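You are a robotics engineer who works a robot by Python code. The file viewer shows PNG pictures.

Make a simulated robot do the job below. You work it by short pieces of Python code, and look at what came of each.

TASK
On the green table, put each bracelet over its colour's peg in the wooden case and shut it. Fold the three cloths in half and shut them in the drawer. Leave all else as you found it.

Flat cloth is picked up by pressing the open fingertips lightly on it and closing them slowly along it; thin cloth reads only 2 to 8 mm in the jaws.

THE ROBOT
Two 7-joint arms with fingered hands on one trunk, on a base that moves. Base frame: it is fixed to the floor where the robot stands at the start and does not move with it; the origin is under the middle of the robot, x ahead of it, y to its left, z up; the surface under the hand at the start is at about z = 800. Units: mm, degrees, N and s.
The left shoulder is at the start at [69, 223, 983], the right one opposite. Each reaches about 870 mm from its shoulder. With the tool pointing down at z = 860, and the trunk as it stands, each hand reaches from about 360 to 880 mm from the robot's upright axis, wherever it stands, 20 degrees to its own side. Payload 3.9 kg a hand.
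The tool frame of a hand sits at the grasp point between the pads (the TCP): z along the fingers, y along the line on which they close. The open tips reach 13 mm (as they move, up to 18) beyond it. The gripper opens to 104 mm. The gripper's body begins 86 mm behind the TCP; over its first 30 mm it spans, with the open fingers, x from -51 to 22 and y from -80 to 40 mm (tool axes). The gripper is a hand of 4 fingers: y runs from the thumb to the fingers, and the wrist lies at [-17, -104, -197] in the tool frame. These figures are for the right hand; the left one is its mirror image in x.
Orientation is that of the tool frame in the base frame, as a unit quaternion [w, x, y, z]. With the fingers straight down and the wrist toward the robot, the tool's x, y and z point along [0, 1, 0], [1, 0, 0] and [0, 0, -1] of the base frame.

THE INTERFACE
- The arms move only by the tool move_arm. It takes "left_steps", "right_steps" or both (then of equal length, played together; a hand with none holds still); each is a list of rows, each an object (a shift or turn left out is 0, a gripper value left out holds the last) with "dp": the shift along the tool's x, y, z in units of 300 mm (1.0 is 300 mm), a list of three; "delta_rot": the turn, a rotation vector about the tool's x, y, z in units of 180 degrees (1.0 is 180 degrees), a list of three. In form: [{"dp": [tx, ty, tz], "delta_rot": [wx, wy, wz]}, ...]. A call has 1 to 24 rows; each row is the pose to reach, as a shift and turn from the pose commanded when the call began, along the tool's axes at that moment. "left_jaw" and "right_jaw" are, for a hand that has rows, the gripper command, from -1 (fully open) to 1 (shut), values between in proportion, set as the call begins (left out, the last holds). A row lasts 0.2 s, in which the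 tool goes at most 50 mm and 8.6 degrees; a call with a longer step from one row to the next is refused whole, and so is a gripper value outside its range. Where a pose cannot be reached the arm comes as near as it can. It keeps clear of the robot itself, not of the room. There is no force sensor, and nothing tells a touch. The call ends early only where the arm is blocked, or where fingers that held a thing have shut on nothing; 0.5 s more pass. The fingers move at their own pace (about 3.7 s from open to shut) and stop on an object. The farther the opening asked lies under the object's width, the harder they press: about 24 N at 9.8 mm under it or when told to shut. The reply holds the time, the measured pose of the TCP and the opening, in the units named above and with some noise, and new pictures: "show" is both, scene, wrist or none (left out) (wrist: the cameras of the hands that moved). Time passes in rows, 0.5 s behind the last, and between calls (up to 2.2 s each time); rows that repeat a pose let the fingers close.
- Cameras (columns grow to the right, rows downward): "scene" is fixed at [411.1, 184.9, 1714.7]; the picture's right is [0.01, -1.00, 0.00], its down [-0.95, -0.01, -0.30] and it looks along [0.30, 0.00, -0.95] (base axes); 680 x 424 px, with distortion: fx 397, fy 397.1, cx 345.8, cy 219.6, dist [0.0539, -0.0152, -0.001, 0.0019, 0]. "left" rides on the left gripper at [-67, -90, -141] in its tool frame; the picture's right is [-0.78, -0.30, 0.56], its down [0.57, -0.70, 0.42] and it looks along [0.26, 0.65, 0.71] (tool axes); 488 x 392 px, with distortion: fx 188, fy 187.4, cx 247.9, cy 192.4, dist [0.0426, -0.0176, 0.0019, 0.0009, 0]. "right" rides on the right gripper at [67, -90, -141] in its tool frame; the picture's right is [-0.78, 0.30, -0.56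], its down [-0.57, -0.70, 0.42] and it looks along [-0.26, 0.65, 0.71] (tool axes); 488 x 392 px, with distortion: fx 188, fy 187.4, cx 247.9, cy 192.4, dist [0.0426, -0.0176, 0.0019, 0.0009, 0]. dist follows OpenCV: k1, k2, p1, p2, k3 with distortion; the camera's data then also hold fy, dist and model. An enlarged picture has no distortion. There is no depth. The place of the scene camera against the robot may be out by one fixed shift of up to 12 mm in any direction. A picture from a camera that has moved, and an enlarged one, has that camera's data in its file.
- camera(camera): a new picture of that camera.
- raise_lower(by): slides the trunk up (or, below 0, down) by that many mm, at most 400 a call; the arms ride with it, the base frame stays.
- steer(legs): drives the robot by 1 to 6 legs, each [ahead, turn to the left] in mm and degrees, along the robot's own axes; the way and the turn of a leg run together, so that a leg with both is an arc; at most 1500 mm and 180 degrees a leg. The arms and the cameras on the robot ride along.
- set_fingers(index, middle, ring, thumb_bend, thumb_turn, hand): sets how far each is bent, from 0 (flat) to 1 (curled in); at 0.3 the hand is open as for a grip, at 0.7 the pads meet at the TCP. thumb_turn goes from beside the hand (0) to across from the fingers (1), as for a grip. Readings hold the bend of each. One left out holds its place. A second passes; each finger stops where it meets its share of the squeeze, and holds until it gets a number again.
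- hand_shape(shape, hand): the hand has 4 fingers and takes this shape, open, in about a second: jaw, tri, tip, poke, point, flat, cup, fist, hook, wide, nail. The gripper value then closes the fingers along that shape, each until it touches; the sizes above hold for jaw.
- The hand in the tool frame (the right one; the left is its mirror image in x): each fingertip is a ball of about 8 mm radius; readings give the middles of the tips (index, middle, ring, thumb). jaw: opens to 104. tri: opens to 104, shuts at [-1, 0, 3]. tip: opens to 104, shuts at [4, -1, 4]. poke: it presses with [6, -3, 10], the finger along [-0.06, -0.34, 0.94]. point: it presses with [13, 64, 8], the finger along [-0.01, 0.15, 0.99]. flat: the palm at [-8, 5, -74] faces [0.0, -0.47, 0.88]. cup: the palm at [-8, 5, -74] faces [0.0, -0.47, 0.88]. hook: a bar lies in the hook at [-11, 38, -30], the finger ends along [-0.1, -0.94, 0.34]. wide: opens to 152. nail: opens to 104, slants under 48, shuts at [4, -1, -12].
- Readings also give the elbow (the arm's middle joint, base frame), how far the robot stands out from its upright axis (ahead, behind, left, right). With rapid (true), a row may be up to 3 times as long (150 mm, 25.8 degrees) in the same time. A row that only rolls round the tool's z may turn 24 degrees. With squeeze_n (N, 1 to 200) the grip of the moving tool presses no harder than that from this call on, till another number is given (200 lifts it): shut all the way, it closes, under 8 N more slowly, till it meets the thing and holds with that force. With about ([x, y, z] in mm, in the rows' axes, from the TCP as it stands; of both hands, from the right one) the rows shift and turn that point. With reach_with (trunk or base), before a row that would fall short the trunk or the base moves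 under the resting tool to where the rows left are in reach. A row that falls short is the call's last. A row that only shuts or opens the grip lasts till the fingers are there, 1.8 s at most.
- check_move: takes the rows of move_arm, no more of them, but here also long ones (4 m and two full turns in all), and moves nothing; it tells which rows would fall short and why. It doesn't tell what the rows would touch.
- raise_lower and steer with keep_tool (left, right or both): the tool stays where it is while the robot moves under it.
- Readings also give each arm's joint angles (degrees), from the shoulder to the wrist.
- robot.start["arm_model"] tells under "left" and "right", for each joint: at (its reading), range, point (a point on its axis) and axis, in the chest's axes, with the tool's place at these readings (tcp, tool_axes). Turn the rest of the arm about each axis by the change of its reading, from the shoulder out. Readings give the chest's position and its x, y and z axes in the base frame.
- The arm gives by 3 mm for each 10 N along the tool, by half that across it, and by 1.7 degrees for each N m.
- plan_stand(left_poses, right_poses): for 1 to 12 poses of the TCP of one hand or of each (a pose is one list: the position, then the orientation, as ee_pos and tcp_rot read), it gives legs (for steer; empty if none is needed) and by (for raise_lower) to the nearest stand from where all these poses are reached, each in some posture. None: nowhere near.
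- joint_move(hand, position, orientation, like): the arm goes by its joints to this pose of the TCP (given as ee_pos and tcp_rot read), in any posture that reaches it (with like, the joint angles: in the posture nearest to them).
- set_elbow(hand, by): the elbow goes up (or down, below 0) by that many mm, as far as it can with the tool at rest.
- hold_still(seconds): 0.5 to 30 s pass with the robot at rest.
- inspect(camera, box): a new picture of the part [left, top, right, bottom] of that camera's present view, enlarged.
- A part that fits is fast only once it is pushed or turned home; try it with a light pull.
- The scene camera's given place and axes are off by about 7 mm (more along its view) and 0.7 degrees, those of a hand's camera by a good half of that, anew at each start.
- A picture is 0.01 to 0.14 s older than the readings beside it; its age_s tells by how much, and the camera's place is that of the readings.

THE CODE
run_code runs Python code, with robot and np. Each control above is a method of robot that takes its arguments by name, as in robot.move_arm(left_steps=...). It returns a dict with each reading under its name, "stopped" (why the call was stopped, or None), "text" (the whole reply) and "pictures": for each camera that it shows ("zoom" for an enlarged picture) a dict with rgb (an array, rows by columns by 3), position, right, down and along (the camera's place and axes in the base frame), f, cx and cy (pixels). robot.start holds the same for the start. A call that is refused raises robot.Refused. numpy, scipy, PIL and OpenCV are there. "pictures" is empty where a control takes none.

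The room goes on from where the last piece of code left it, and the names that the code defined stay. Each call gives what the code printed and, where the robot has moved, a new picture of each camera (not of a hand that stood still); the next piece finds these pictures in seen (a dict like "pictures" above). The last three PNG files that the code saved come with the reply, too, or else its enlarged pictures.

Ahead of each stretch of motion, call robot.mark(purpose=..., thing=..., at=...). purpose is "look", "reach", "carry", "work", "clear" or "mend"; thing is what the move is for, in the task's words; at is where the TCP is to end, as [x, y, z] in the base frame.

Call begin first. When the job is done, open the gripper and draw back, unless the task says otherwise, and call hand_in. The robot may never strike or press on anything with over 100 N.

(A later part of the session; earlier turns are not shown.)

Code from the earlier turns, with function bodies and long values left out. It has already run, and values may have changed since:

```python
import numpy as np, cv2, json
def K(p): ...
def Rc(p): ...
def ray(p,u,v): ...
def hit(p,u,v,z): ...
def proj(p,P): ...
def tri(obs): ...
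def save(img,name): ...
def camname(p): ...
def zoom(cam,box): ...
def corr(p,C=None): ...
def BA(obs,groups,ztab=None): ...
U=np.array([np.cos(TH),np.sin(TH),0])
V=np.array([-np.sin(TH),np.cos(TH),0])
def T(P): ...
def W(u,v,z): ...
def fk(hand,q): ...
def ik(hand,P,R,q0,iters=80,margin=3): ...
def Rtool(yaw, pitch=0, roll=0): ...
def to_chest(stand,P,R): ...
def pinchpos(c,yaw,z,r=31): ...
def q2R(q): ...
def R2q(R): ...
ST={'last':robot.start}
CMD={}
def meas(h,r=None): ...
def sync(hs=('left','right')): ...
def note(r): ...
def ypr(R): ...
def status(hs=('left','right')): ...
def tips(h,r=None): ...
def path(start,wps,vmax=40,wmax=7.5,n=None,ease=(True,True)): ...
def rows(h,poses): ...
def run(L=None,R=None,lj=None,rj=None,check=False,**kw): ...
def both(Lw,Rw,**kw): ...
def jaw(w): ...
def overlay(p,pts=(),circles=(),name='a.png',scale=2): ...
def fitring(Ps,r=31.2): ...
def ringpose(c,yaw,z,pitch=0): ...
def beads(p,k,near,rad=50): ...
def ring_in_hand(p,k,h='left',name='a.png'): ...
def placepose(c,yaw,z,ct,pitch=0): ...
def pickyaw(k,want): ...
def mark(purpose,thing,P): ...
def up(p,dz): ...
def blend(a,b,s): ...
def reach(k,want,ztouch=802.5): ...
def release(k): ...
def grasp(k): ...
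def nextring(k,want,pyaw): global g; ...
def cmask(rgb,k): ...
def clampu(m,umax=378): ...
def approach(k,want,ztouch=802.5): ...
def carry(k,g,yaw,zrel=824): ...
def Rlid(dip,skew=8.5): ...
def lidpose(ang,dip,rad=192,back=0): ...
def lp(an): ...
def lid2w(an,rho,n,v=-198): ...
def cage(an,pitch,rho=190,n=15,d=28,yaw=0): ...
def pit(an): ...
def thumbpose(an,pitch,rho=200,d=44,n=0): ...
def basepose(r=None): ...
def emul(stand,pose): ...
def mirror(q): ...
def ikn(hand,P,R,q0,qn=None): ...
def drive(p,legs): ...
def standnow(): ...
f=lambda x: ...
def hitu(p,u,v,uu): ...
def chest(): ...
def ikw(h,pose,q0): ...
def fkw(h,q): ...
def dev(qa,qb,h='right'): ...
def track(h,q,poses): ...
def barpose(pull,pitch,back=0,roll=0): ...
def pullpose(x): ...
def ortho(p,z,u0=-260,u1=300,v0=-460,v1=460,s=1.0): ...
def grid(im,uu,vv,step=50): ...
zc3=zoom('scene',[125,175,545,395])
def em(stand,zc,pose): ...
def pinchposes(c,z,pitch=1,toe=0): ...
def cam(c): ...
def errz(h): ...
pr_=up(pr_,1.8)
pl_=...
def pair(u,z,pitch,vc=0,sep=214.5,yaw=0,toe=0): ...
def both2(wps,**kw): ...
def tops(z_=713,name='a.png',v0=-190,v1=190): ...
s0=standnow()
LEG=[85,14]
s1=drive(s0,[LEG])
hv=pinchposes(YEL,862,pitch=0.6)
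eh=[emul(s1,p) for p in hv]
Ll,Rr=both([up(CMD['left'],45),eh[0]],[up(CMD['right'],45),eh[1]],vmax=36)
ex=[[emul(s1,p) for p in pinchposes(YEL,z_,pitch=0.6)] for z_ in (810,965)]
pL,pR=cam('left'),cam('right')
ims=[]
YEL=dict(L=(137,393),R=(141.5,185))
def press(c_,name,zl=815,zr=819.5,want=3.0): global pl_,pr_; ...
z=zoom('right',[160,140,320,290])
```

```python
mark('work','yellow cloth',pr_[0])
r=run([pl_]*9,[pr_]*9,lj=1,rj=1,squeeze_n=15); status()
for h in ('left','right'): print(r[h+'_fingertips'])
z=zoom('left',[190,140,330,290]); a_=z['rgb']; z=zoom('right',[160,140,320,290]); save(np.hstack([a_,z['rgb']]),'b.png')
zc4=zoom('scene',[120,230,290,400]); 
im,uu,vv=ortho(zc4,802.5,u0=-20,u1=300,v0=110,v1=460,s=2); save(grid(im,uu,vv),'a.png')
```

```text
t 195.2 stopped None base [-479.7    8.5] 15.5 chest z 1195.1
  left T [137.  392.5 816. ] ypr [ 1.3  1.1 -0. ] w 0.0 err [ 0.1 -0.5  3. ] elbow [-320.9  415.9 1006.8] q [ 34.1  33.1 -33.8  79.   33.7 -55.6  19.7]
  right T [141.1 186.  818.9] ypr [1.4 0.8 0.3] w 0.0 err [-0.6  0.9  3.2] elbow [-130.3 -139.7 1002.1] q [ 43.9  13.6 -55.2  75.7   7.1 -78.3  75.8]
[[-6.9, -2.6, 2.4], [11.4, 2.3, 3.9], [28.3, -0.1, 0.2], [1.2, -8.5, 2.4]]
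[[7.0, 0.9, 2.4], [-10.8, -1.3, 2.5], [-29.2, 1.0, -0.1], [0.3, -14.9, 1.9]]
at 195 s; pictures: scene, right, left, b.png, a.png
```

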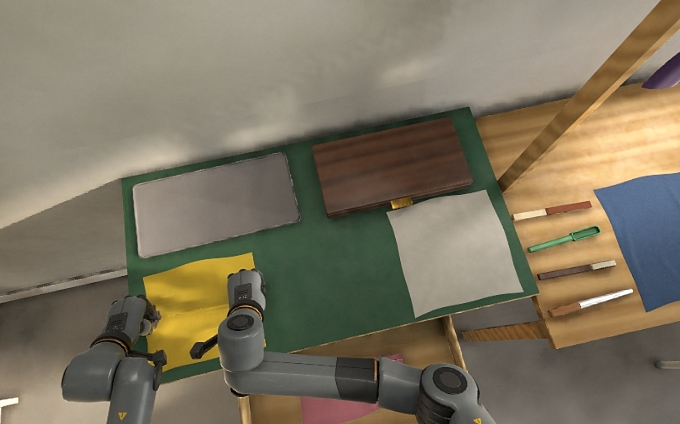

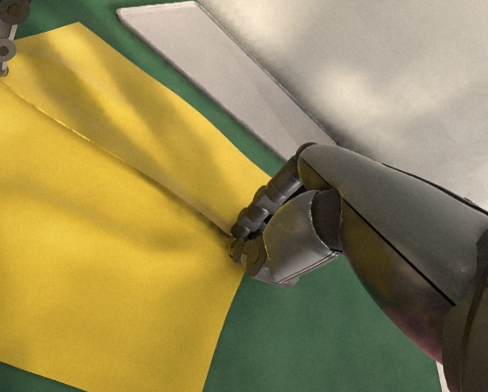

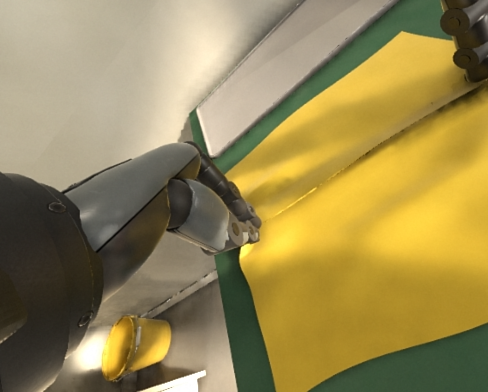

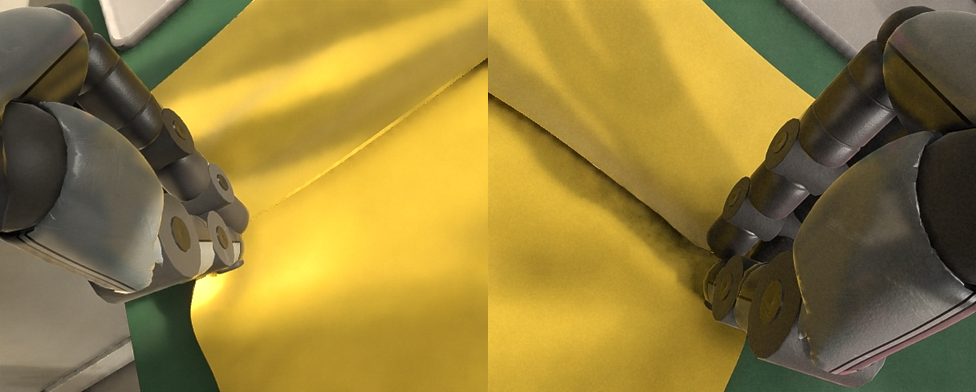

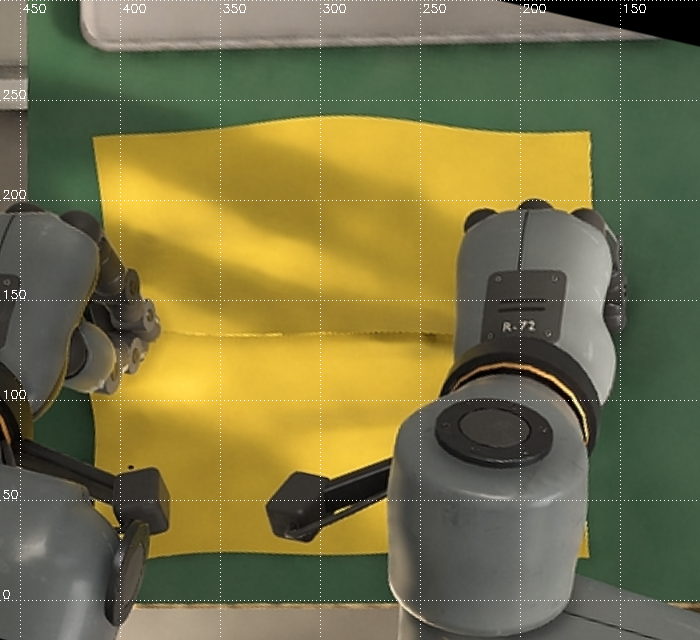

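```python
mark('work','yellow cloth',up(pr_,153)[0])
zs=(4,10,18,28,38,45,48)
r=run([up(pl_,d) for d in zs],[up(pr_,d) for d in zs]); status()
for h in ('left','right'): print(r[h+'_fingertips'])
```

```text
t 197.1 stopped None base [-479.7    8.5] 15.5 chest z 1194.9
  left T [137.2 393.7 860.6] ypr [ 1.3  0.8 -0.1] w 0.0 err [ 0.   0.7 -0.4] elbow [-319.   425.4 1017.9] q [ 35.5  35.4 -31.5  84.2  35.7 -61.7  20.3]
  right T [141.9 185.7 863.6] ypr [1.4 0.7 0.1] w 1.6 err [ 0.2  0.8 -0.1] elbow [-123.2 -140.5 1009.9] q [ 45.5  14.4 -52.   80.9   8.6 -84.4  73. ]
[[-6.9, -2.6, 2.4], [11.4, 2.3, 3.9], [28.3, -0.1, 0.2], [1.2, -8.5, 2.4]]
[[7.3, 2.1, 3.1], [-11.1, 0.9, 3.9], [-30.2, 4.5, 0.4], [-0.9, -11.5, 1.1]]
at 197 s; pictures: scene, right, left
```

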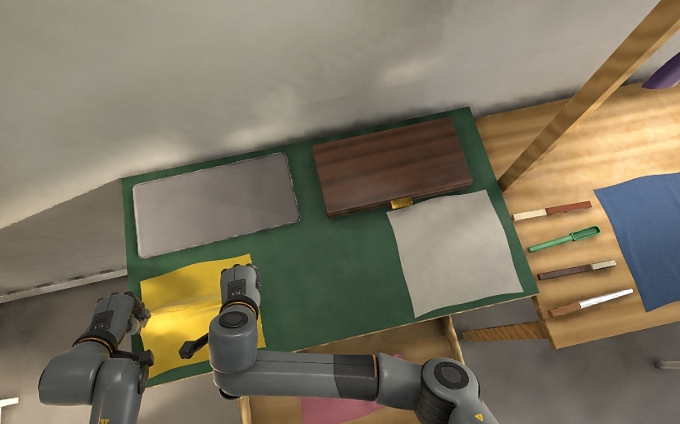

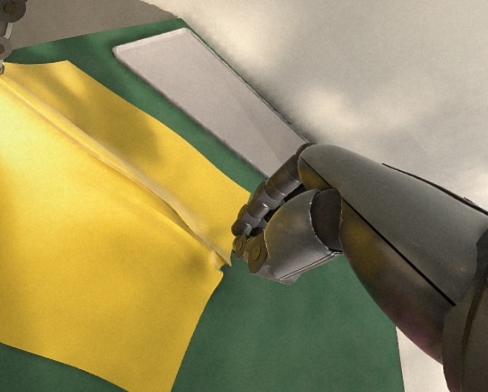

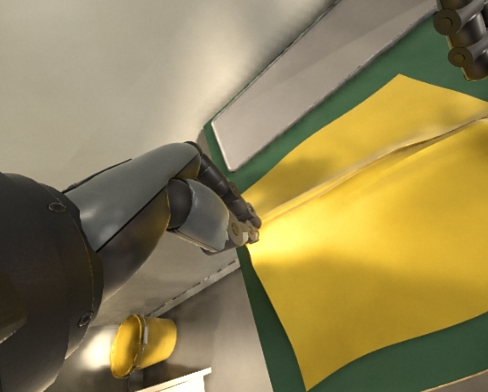

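```python
zR=zoom('right',[150,170,290,320]); save(zR['rgb'],'b.png')
zL=zoom('left',[380,60,488,190]); save(zL['rgb'],'c.png')
zc4=zoom('scene',[120,230,290,400]); 
im,uu,vv=ortho(zc4,802.5,u0=-20,u1=300,v0=110,v1=460,s=2); a_=grid(im,uu,vv)
im,uu,vv=ortho(cam('right'),808,u0=-20,u1=300,v0=110,v1=460,s=2); save(np.hstack([a_,grid(im,uu,vv)]),'a.png')
```

```text
at 197 s; pictures: b.png, c.png, a.png
```

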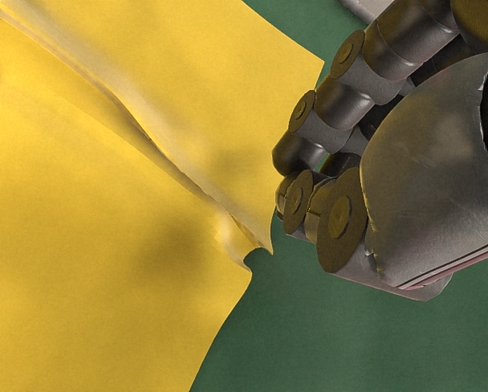

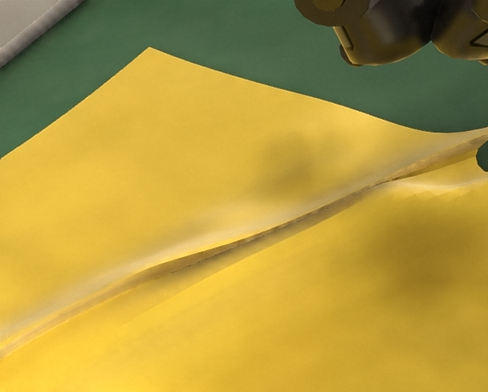

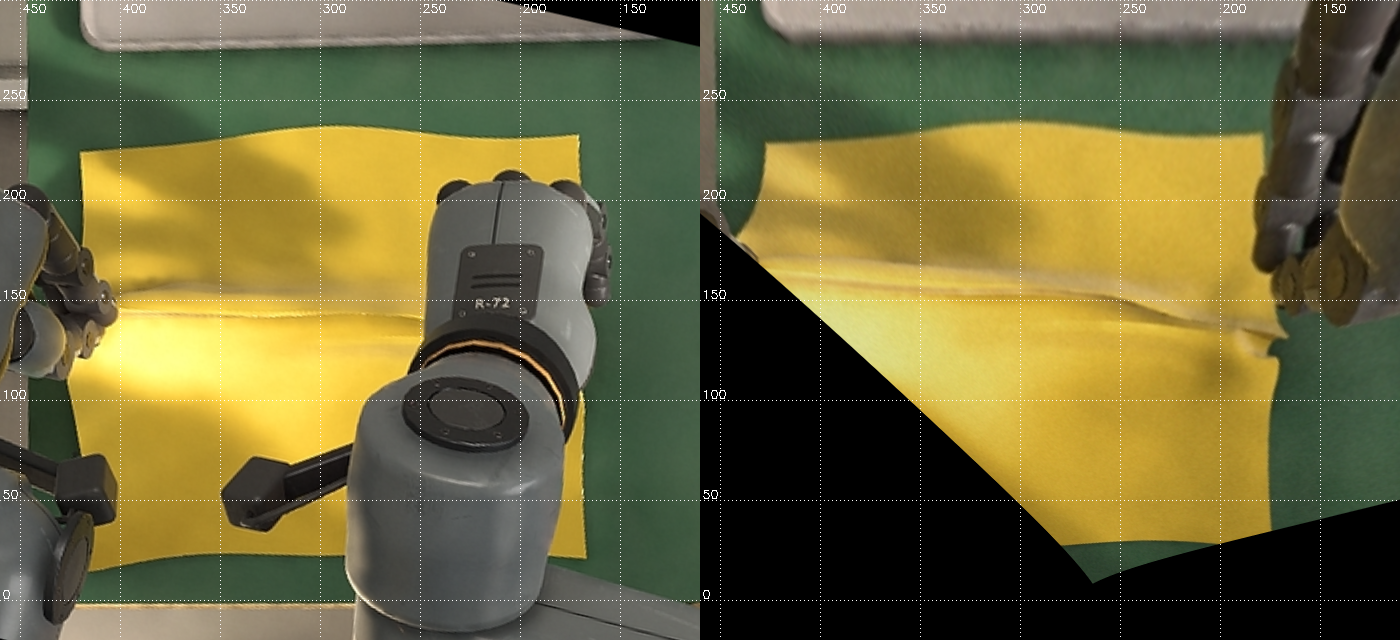

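```python
pr_=(W(130.5,191,816),Rtool(1.2,0.3))
Rr=path(CMD['right'],[up(pr_,38),up(pr_,24)],n=6,ease=(True,False))+[up(pr_,d) for d in (15,8,3,0)]
r=run(None,Rr,check=True)
if 'short' not in r['text']:
    mark('mend','yellow cloth',pr_[0]); r=run(None,Rr,rj=jaw(32),squeeze_n=24); status(['right']); print(T(tips('right')))
    zR=zoom('right',[160,160,300,310]); save(zR['rgb'],'b.png')
```

```text
every row is in reach
right fingertips at the last pose, as now bent (base frame): [[515.0, 422.0, 813.0], [518.0, 404.0, 813.0], [526.0, 387.0, 816.0], [504.0, 411.0, 815.0]]
t 199.6 stopped None base [-479.6    8.5] 15.5 chest z 1195.5
  right T [131.1 191.8 818.1] ypr [1.4 0.2 0.1] w 32.9 err [0.4 0.9 2.1] elbow [-133.6 -136.8  999.9] q [ 43.5  12.8 -55.6  76.4   6.8 -79.6  76.3]
[[154.9 201.7 814.7]
 [154.9 181.  814.6]
 [155.8 160.1 817.4]
 [105.7 190.1 815.1]]
at 200 s; pictures: scene, right, b.png
```

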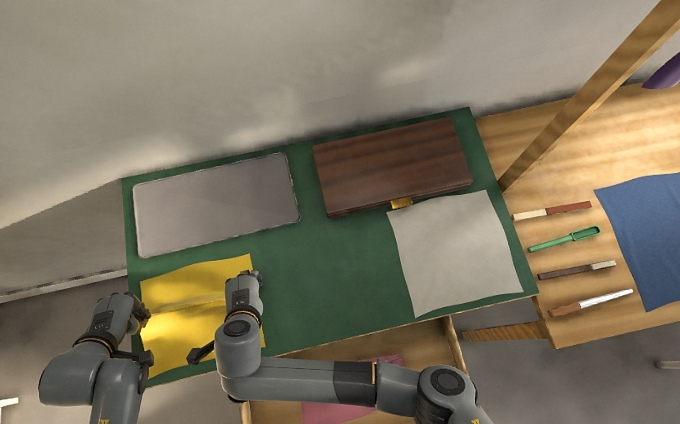

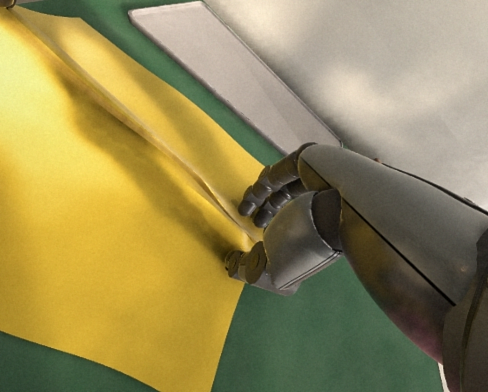

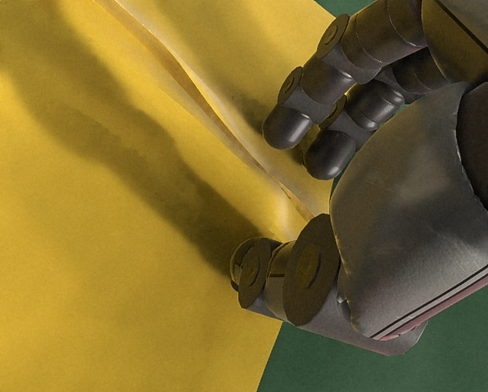

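```python
r=run(None,[pr_]*9,rj=1,squeeze_n=24); status(['right']); print(r['right_fingertips'])
zR=zoom('right',[160,160,300,310]); a_=zR['rgb']
Rr=[(pr_[0]+[0,0,d]-V*3.5*d/48+U*5*d/48,pr_[1]) for d in (4,9,16,25,35,43,48)]
r=run(None,Rr); status(['right']); print(r['right_fingertips'])
zR=zoom('right',[160,160,300,310]); save(np.hstack([a_,zR['rgb']]),'b.png')
```

```text
t 203.1 stopped None base [-479.6    8.5] 15.5 chest z 1195.4
  right T [131.5 192.1 818.9] ypr [1.5 0.4 0.2] w 0.0 err [0.7 1.3 2.9] elbow [-132.7 -137.2 1000.1] q [ 43.5  12.9 -55.5  76.5   6.7 -79.6  76.3]
[[6.7, 5.2, 3.7], [-10.5, 2.7, 5.2], [-29.2, -0.5, 0.6], [1.3, -9.0, 1.2]]
t 204.8 stopped None base [-479.6    8.5] 15.5 chest z 1195.4
  right T [136.  187.9 863.5] ypr [1.4 0.2 0.1] w 0.0 err [ 0.4  0.5 -0.5] elbow [-124.1 -140.2 1007.8] q [ 45.1  14.  -52.   81.5   8.6 -85.1  73.2]
[[6.7, 5.2, 3.7], [-10.5, 2.7, 5.2], [-29.2, -0.5, 0.6], [1.3, -9.0, 1.2]]
at 205 s; pictures: scene, right, b.png
```

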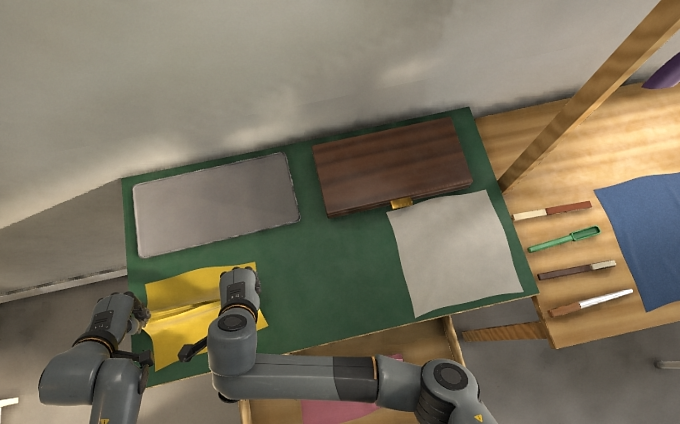

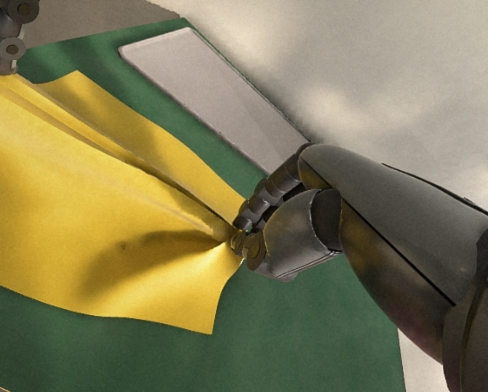

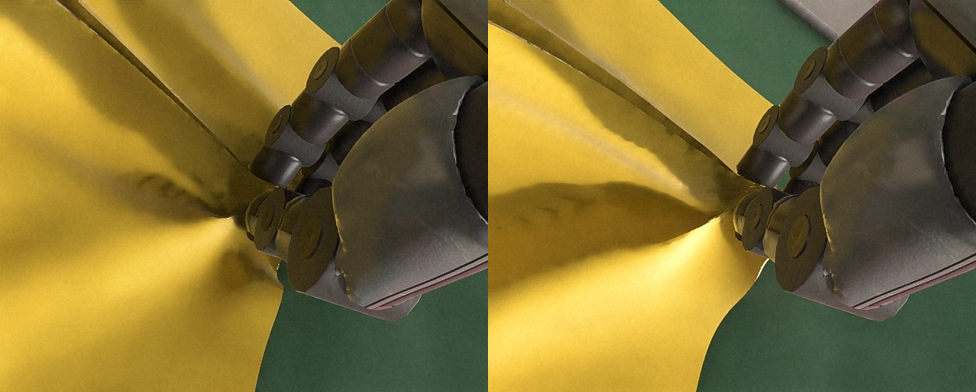

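```python
pl_,pr_=CMD['left'],CMD['right']; SEP=float(np.linalg.norm((pl_[0]-pr_[0])[:2])); print(SEP)
mark('work','yellow cloth',up(pr_,105)[0])
zs=(7,20,37,55,73,89,100,105)
r=run([up(pl_,d) for d in zs],[up(pr_,d) for d in zs]); status()
pL,pR=cam('left'),cam('right'); save(np.hstack([pL['rgb'],pR['rgb']]),'a.png')
mark('carry','yellow cloth',W(-75,-103,738))
r=note(robot.steer(legs=[[-LEG[0]+2,-LEG[1]]])); sync(); status()
```

```text
205.50547437963786
t 206.8 stopped None base [-479.7    8.5] 15.5 chest z 1195.2
  left T [137.3 393.7 966. ] ypr [ 1.3  0.9 -0. ] w 0.0 err [0.1 0.7 0. ] elbow [-301.9  441.  1049.9] q [ 41.6  38.8 -26.7  91.2  40.9 -74.2  21. ]
  right T [136.  188.5 969.1] ypr [1.5 0.2 0.1] w 0.0 err [0.3 1.1 0.1] elbow [-102.3 -128.9 1039. ] q [ 52.   14.6 -45.5  88.5  13.5 -97.3  68.8]
t 208.8 stopped None base [-565.8   -4.8] 1.3 chest z 1195.2
  left T [128.1 219.4 965.4] ypr [-12.7   0.7  -0.1] w 0.0 err [0. 0. 0.] elbow [-286.2  371.  1049.8] q [ 41.6  38.8 -26.7  91.2  41.  -74.3  21.1]
  right T [ 76.9  20.5 968.1] ypr [-13.    0.2   0.2] w 0.0 err [0. 0. 0.] elbow [-230.6 -228.6 1039. ] q [ 52.1  14.4 -45.5  88.3  13.3 -97.6  69.1]
at 209 s; pictures: scene, right, left, a.png
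```

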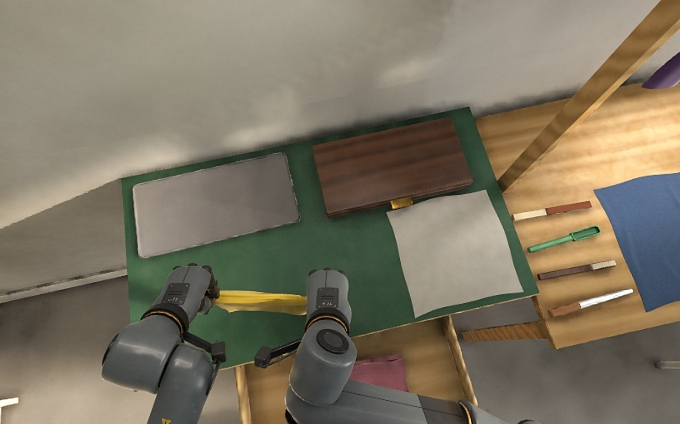

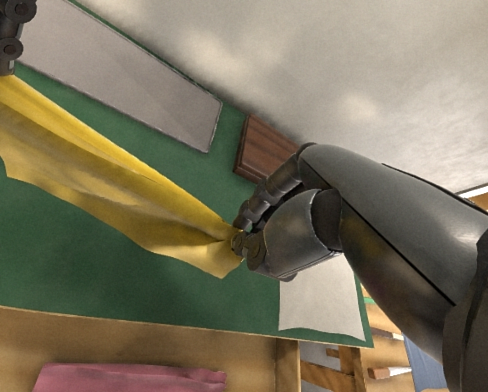

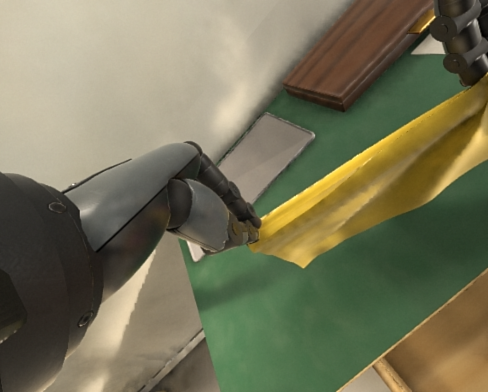

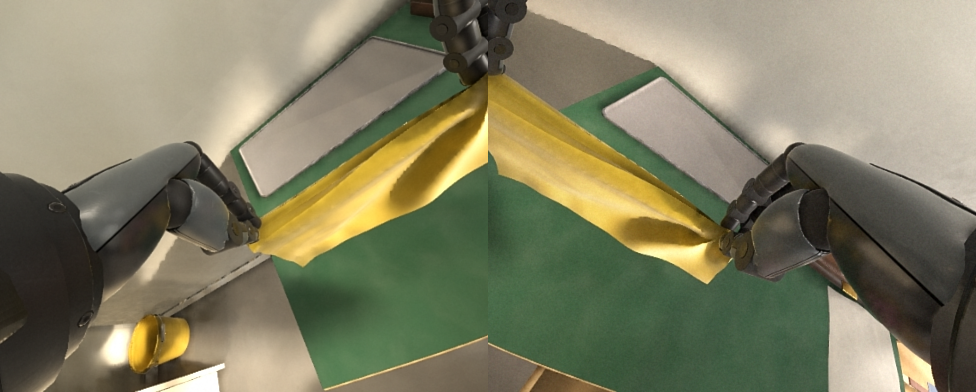

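```python
def P2(u,z,p,vc=2,yaw=0): return pair(u,z,p,vc=vc,sep=SEP,yaw=yaw)
Ll,Rr=both2([P2(-45,955,-4,vc=40,yaw=-4),P2(-150,915,-8),P2(-200,868,-10)],vmax=30)
lay=[P2(-186,848,-9),P2(-152,814,-7),P2(-113,776,-4),P2(-82,750,-1)]
r=run(Ll+[w[0] for w in lay],Rr+[w[1] for w in lay],check=True)
if 'short' not in r['text']:
    r=run(Ll,Rr); status()
    pL,pR=cam('left'),cam('right'); save(np.hstack([pL['rgb'],pR['rgb']]),'a.png')
    Ll,Rr=both2(lay,vmax=19); r=run(Ll,Rr); status()
    tops(718,'b.png')
```

```text
every row is in reach
left fingertips at the last pose, as now bent (base frame): [[325.0, 275.0, 746.0], [325.0, 294.0, 744.0], [319.0, 311.0, 748.0], [317.0, 282.0, 745.0]]
right fingertips at the last pose, as now bent (base frame): [[376.0, 91.0, 749.0], [376.0, 72.0, 748.0], [378.0, 54.0, 752.0], [363.0, 82.0, 752.0]]
t 212.8 stopped None base [-565.8   -4.8] 1.3 chest z 1196.1
  left T [-201.1  103.7  865.7] ypr [ -0.  -10.1  -0.1] w 0.0 err [-0.8 -1.3  0.2] elbow [-453.1  394.8  965.9] q [  5.9  41.  -51.  142.7   5.9 -97.6  62.7]
  right T [-201.1 -101.4  871.4] ypr [ -0.2 -10.1  -0. ] w 0.0 err [-0.9 -0.8  0.9] elbow [-456.5 -381.2  953.2] q [   1.3   37.4  -48.   143.7    2.1 -100.3   59.8]
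t 215.5 stopped None base [-565.8   -4.8] 1.3 chest z 1195.1
  left T [-82.8 104.1 748.2] ypr [ 0.  -1.2  0.1] w 0.0 err [-0.7 -0.8  0.7] elbow [-423.5  371.7  956.1] q [ 11.7  35.9 -53.9 111.1  -1.9 -69.5  64. ]
  right T [ -82.6 -100.8  753.3] ypr [-0.1 -0.9 -0.1] w 0.0 err [-0.5 -0.2  0.8] elbow [-429.6 -362.6  946. ] q [  6.6  33.8 -49.1 112.8  -4.8 -70.8  61.5]
at 215 s; pictures: scene, right, left, a.png, b.png
```

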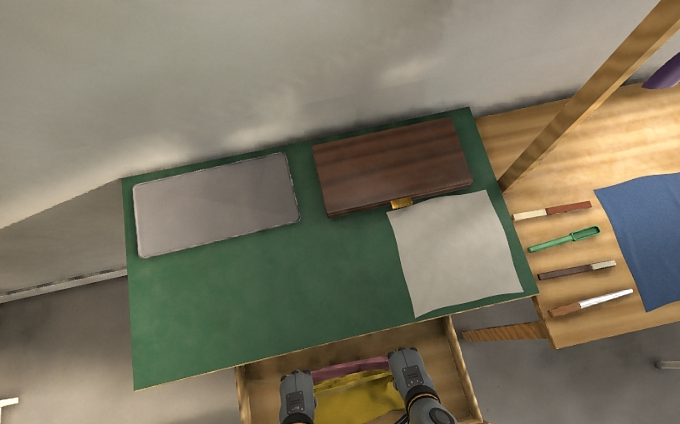

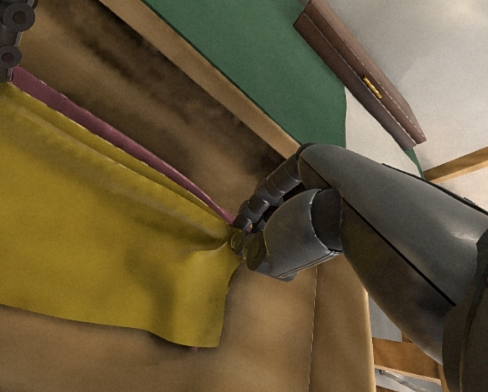

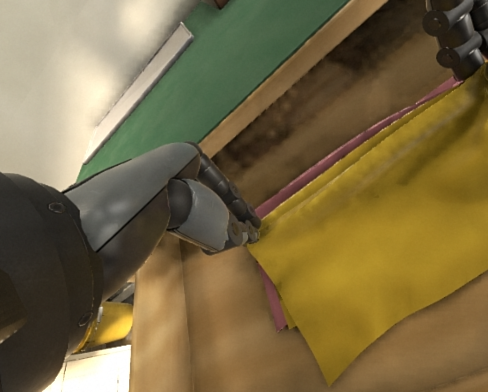

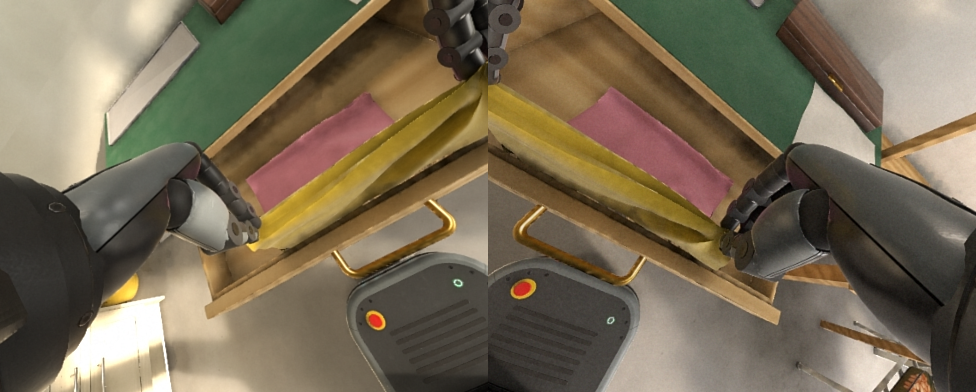

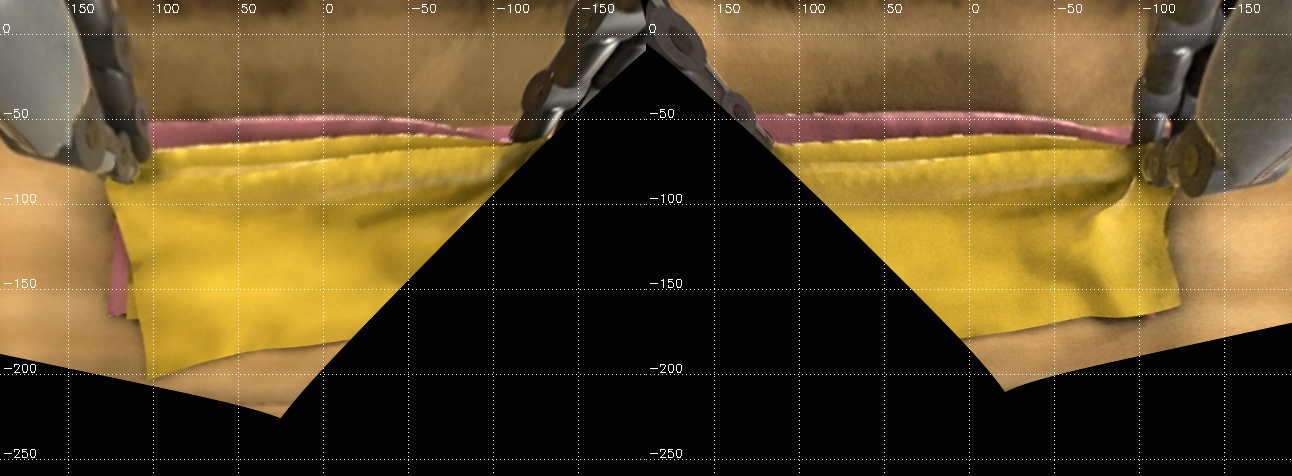

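```python
e_=P2(-58,739,2)
Ll,Rr=both2([e_],vmax=8); r=run(Ll,Rr); status()
tops(718,'b.png')
```

```text
t 217.0 stopped None base [-565.8   -4.8] 1.3 chest z 1195.1
  left T [-59.  104.1 737. ] ypr [ 0.1  1.8 -0. ] w 0.0 err [-0.9 -0.9  0.5] elbow [-417.1  364.1  954. ] q [ 12.9  34.2 -54.  105.6  -4.8 -64.6  65.2]
  right T [ -57.8 -100.7  742. ] ypr [-0.1  2.1 -0.1] w 0.0 err [0.2 0.1 0.5] elbow [-418.5 -358.9  946.9] q [  8.7  33.1 -49.9 107.3  -7.  -66.   63.5]
at 217 s; pictures: scene, right, left, b.png
```

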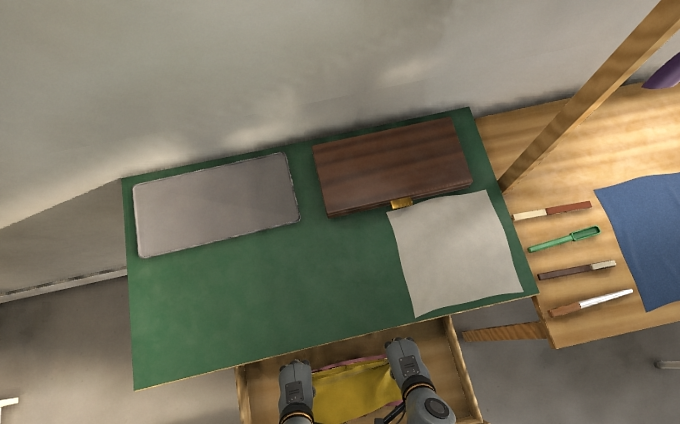

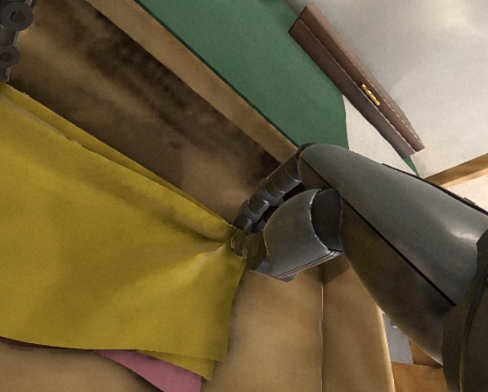

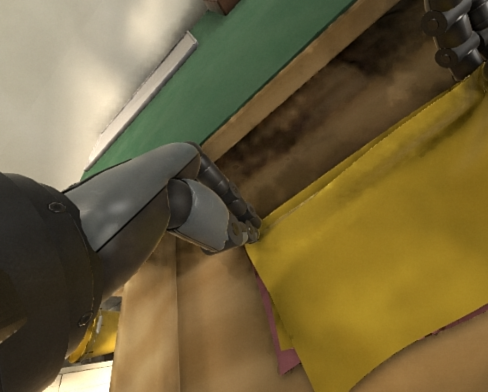

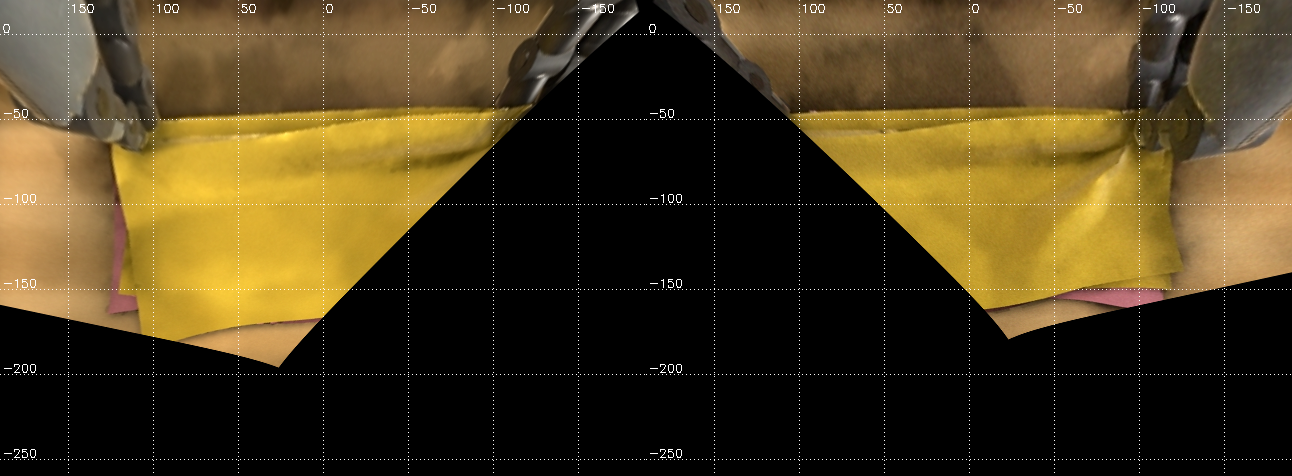

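```python
mark('clear','yellow cloth',up(e_[1],50)[0])
e_=P2(-60,740,2)
r=run([e_[0]]*5+[up(e_[0],d) for d in (3,9,19,31,42,48,50)],[e_[1]]*5+[up(e_[1],d) for d in (3,9,19,31,42,48,50)],lj=jaw(24),rj=jaw(24)); status()
tops(718,'b.png')
z=zoom('left',[230,200,380,392]); a_=z['rgb']; z=zoom('right',[130,210,270,392]); save(np.clip(np.hstack([a_,z['rgb']])*1.6,0,255),'a.png')
```

```text
t 219.8 stopped None base [-565.8   -4.8] 1.3 chest z 1195.3
  left T [-61.  104.9 788.1] ypr [ 0.1  1.8 -0. ] w 25.0 err [-1.  -0.1  0.6] elbow [-409.7  373.6  963. ] q [ 14.3  36.6 -51.9 114.   -0.8 -71.8  63. ]
  right T [ -60.6 -100.9  793.4] ypr [ 0.   2.2 -0.2] w 24.5 err [-0.6 -0.3  0.9] elbow [-413.6 -364.2  951. ] q [  9.5  34.3 -47.3 115.6  -3.8 -73.5  60.3]
at 220 s; pictures: scene, right, left, b.png, a.png
```

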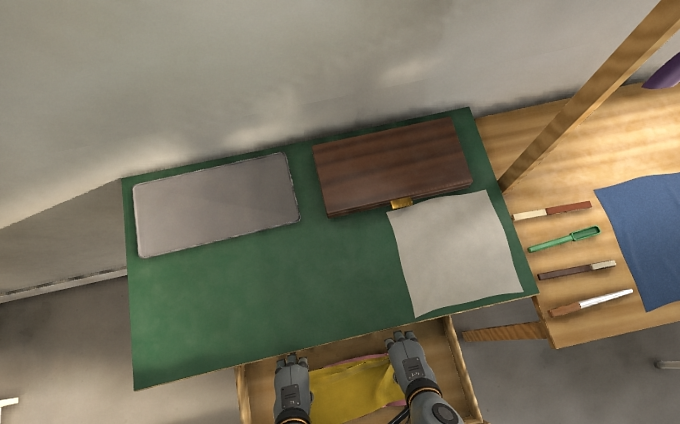

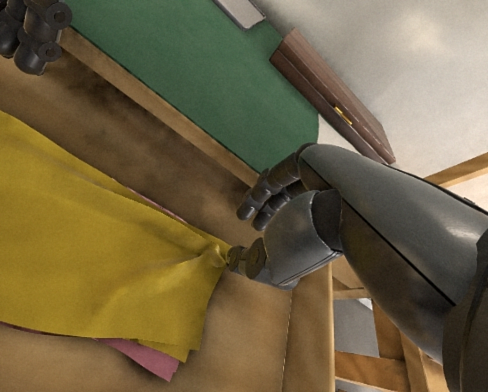

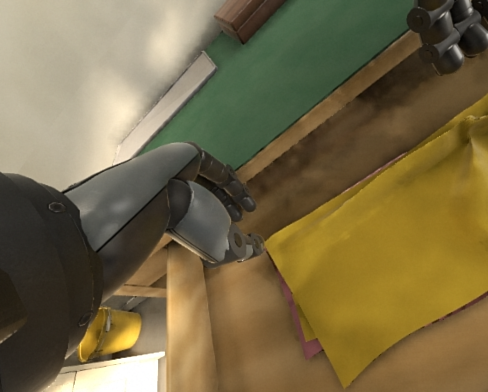

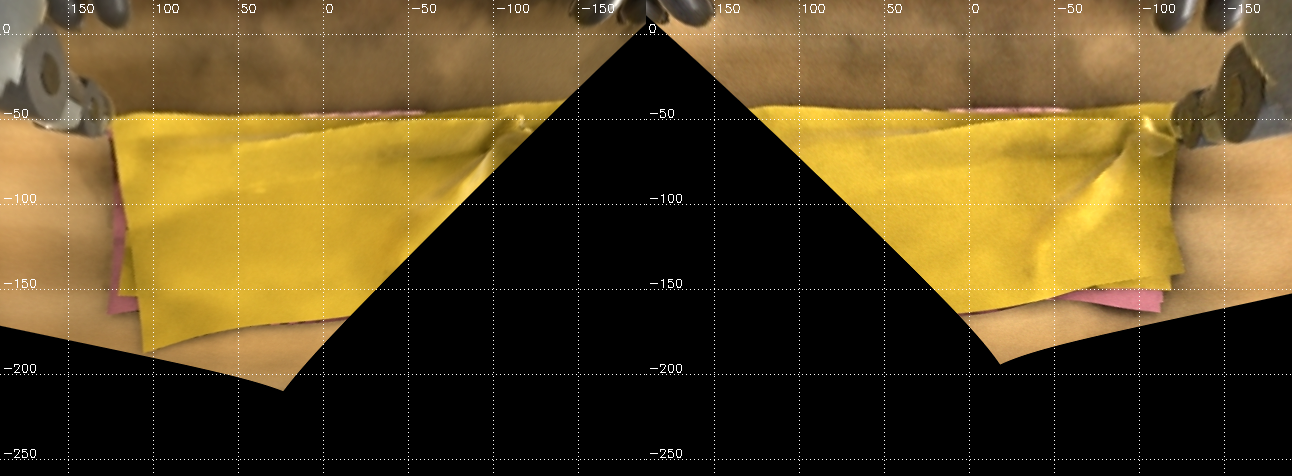

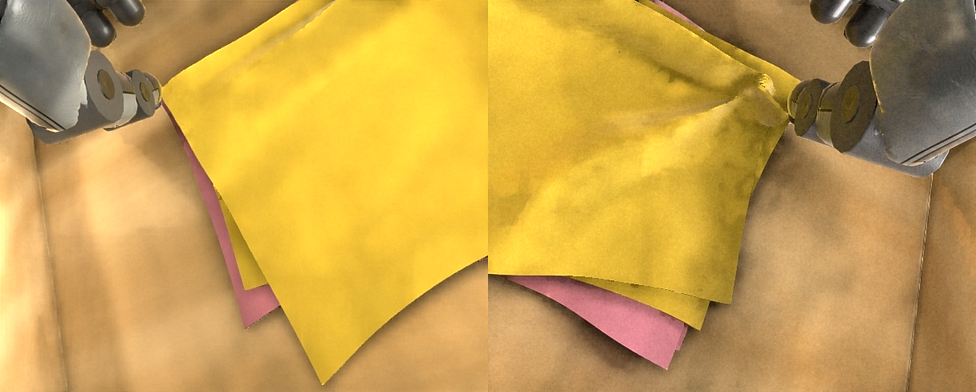

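```python
def touchdown(h,pose,z0,zmin,thr=1.0,step=2.0):
    base=errz(h)
    p=(np.array([pose[0][0],pose[0][1],z0]),pose[1])
    pa=path(CMD[h],[up(p,14),p],vmax=16)
    r=run(pa,None) if h=='left' else run(None,pa)
    while errz(h)-base<thr and CMD[h][0][2]>zmin:
        q_=[up(CMD[h],-step)]; r=run(q_,None) if h=='left' else run(None,q_)
        print(round(meas(h)[0][2],1),round(errz(h)-base,1))
    return errz(h)-base
mark('mend','yellow cloth',W(-65,94,728))
print(touchdown('left',(W(-97,94,0),Rtool(0,0.6)),729,716,thr=0.8)); status(['left'])
z=zoom('left',[190,150,400,392]); save(np.clip(z['rgb']*1.5,0,255),'a.png')
```

```text
727.3 -0.3
725.5 -0.1
723.5 -0.1
722.3 0.7
721.5 1.9
1.8999999999999773
t 224.2 stopped None base [-565.8   -4.8] 1.3 chest z 1195.6
  left T [-97.5  93.8 721.5] ypr [0.1 0.6 0.3] w 25.0 err [-0.4 -0.3  2.5] elbow [-436.1  365.1  949.9] q [  9.5  34.5 -57.2 107.8  -8.8 -65.8  68.1]
at 224 s; pictures: scene, left, a.png
```

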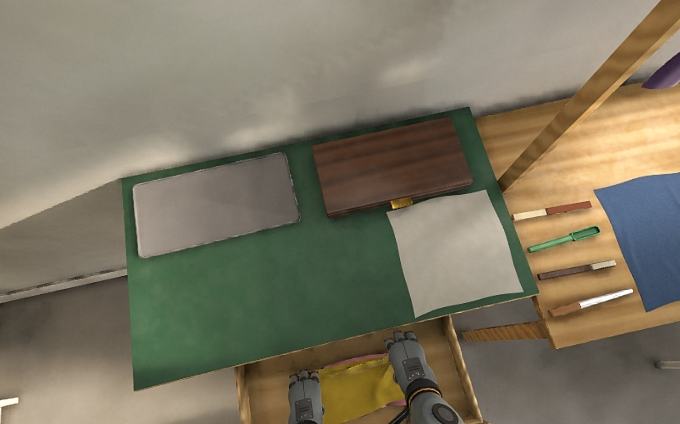

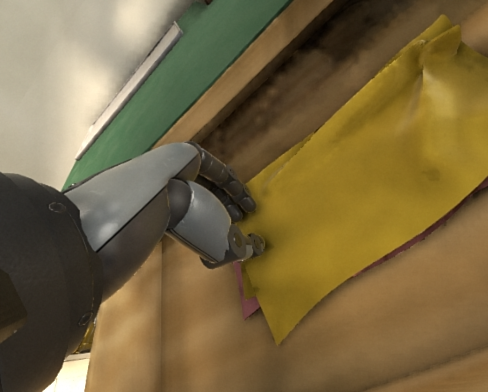

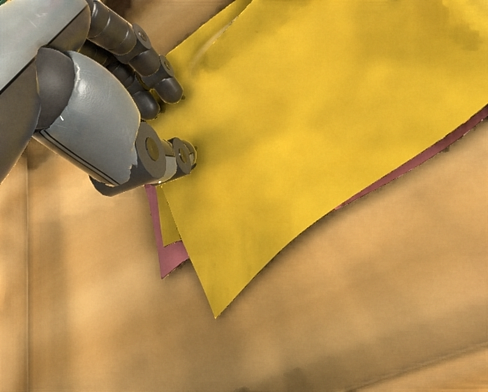

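```python
P,R=CMD['left']; P=np.array([P[0],P[1],721.5])
r=run([(P,R)]+[(P+U*d+V*d*0.25,R) for d in (3,7,11,14)]); status(['left'])
im,uu,vv=ortho(cam('left'),714,u0=-230,u1=0,v0=-150,v1=170,s=2.5); save(grid(np.clip(im*1.4,0,255).astype(np.uint8),uu,vv),'a.png')
```

```text
t 225.5 stopped None base [-565.8   -4.8] 1.3 chest z 1195.7
  left T [-84.   96.9 722.7] ypr [0.1 0.4 0.2] w 25.0 err [-0.8 -0.8  1.2] elbow [-427.6  363.3  951. ] q [ 10.9  34.2 -56.3 106.4  -6.9 -65.3  67. ]
at 226 s; pictures: scene, left, a.png
```

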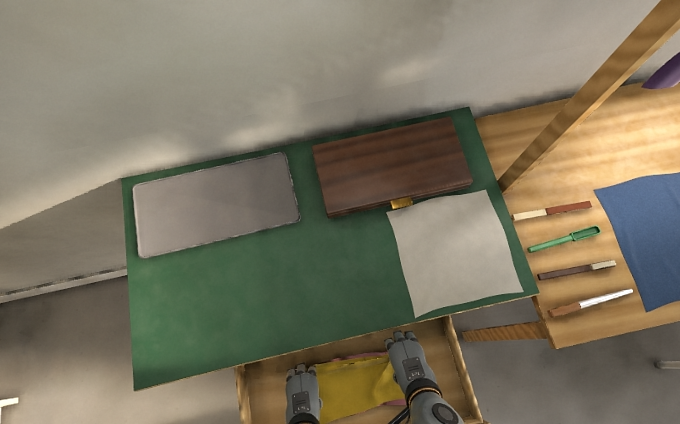

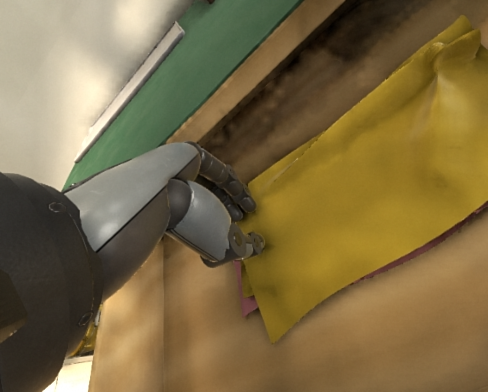

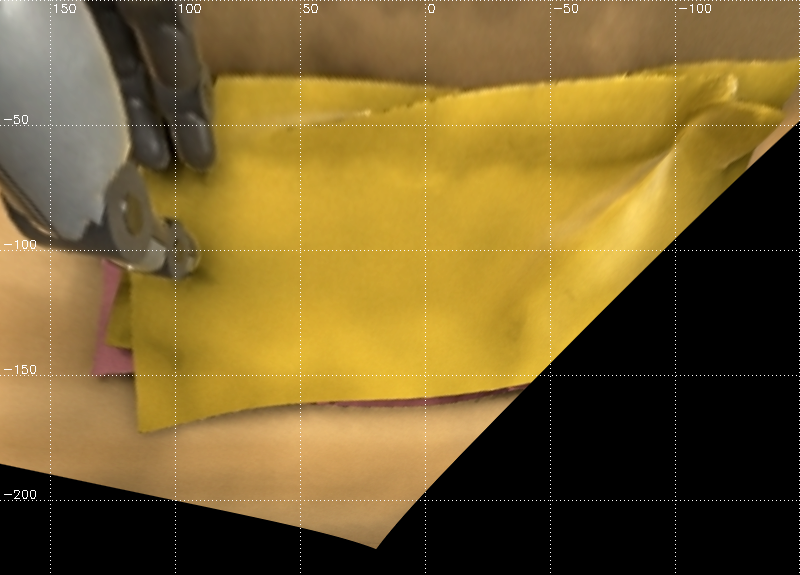

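```python
zk1=zoom('left',[390,0,488,100]); save(np.clip(zk1['rgb']*1.6,0,255),'a.png')
zk2=zoom('right',[150,200,260,310]); save(np.clip(zk2['rgb']*1.6,0,255),'b.png')
zk3=zoom('scene',[340,335,430,424]); save(np.clip(zk3['rgb']*1.3,0,255),'c.png')
```

```text
at 226 s; pictures: a.png, b.png, c.png
```

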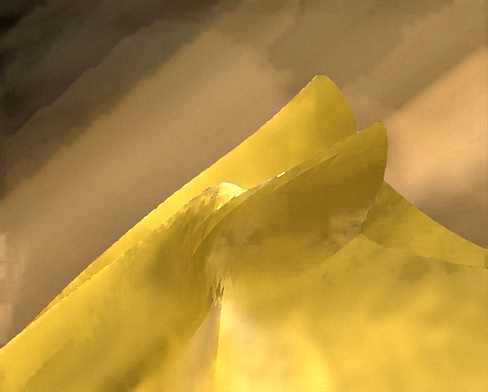

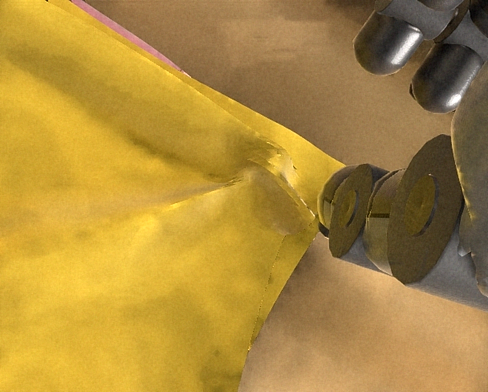

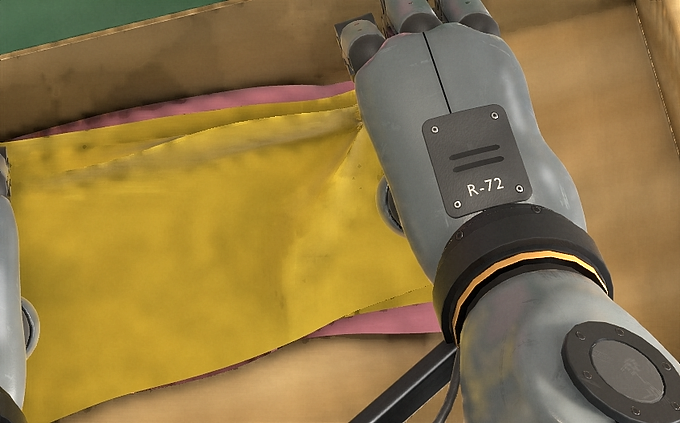

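```python
k1,k2=corr(zk1),corr(zk2)
for o in ([(k1,225,186),(k2,278,160)],[(k1,381,125),(k2,315,216)],[(k1,220,292),(k2,236,180)]):
    X,e=tri(o); print(T(X),e)
for z_ in (715,725,735): print(z_,T(hit(k1,318,77,z_)),T(hit(k1,381,125,z_)),T(hit(k1,362,234,z_)),T(hit(k2,315,216,z_)))
```

```text
[-63.  -92.1 744.9] [0.5, 0.5]
[ -71.5 -109.8  743.2] [1.2, 1.2]
[-67.2 -88.8 726.3] [1.4, 1.4]
715 [ -24.4 -152.   715. ] [ -47.8 -142.4  715. ] [ -68.7 -118.6  715. ] [ -58.6 -120.5  715. ]
725 [ -34.8 -140.   725. ] [ -56.7 -131.   725. ] [ -76.1 -108.8  725. ] [ -62.8 -116.5  725. ]
735 [ -45.1 -128.   735. ] [ -65.5 -119.6  735. ] [-83.5 -99.  735. ] [ -67.  -112.5  735. ]
at 226 s; pictures: none, as the robot has not moved
```

```python
Rs=Rtool(0,2)
Rr=path(CMD['right'],[(W(-112,-97,775),Rs),(W(-122,-96,742),Rs),(W(-112,-96,732),Rs)],vmax=20,ease=(True,False))+[(W(u,-96,731),Rs) for u in (-102,-92,-82,-73,-65,-60)]
Rr+=[(W(u,-97,z_),Rs) for u,z_ in ((-58,737),(-58,750),(-59,768),(-60,783),(-60,790))]
a=CMD['left']; Ll=path(a,[up(a,15),(W(-66,112,788),Rtool(0,1))],n=7)
r=run(Ll,Rr,check=True)
if 'short' not in r['text']:
    mark('mend','yellow cloth',W(-60,-96,731)); r=run(Ll,Rr); status()
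    tops(718,'b.png')
    zk1=zoom('left',[370,60,488,220]); zk2=zoom('right',[130,200,270,340]); save(np.clip(np.hstack([zk1['rgb'],zk2['rgb']])*1.6,0,255),'a.png')
```

```text
every row is in reach
left fingertips at the last pose, as now bent (base frame): [[360.0, 289.0, 785.0], [357.0, 308.0, 785.0], [352.0, 328.0, 788.0], [320.0, 289.0, 785.0]]
right fingertips at the last pose, as now bent (base frame): [[409.0, 104.0, 787.0], [414.0, 85.0, 788.0], [419.0, 65.0, 791.0], [372.0, 87.0, 787.0]]
t 229.3 stopped None base [-565.8   -4.8] 1.3 chest z 1194.8
  left T [-67.  111.4 788.2] ypr [0.  1.1 0.1] w 25.0 err [-0.8 -0.8  0.2] elbow [-414.4  379.8  964. ] q [ 13.5  37.9 -51.4 115.5   0.2 -72.3  62.7]
  right T [-60.7 -97.6 790.5] ypr [ 0.   2.1 -0.2] w 24.5 err [-0.6 -0.8  0.5] elbow [-413.  -362.3  949.9] q [  9.7  33.9 -47.8 115.1  -4.1 -73.5  60.7]
at 229 s; pictures: scene, right, left, b.png, a.png
```

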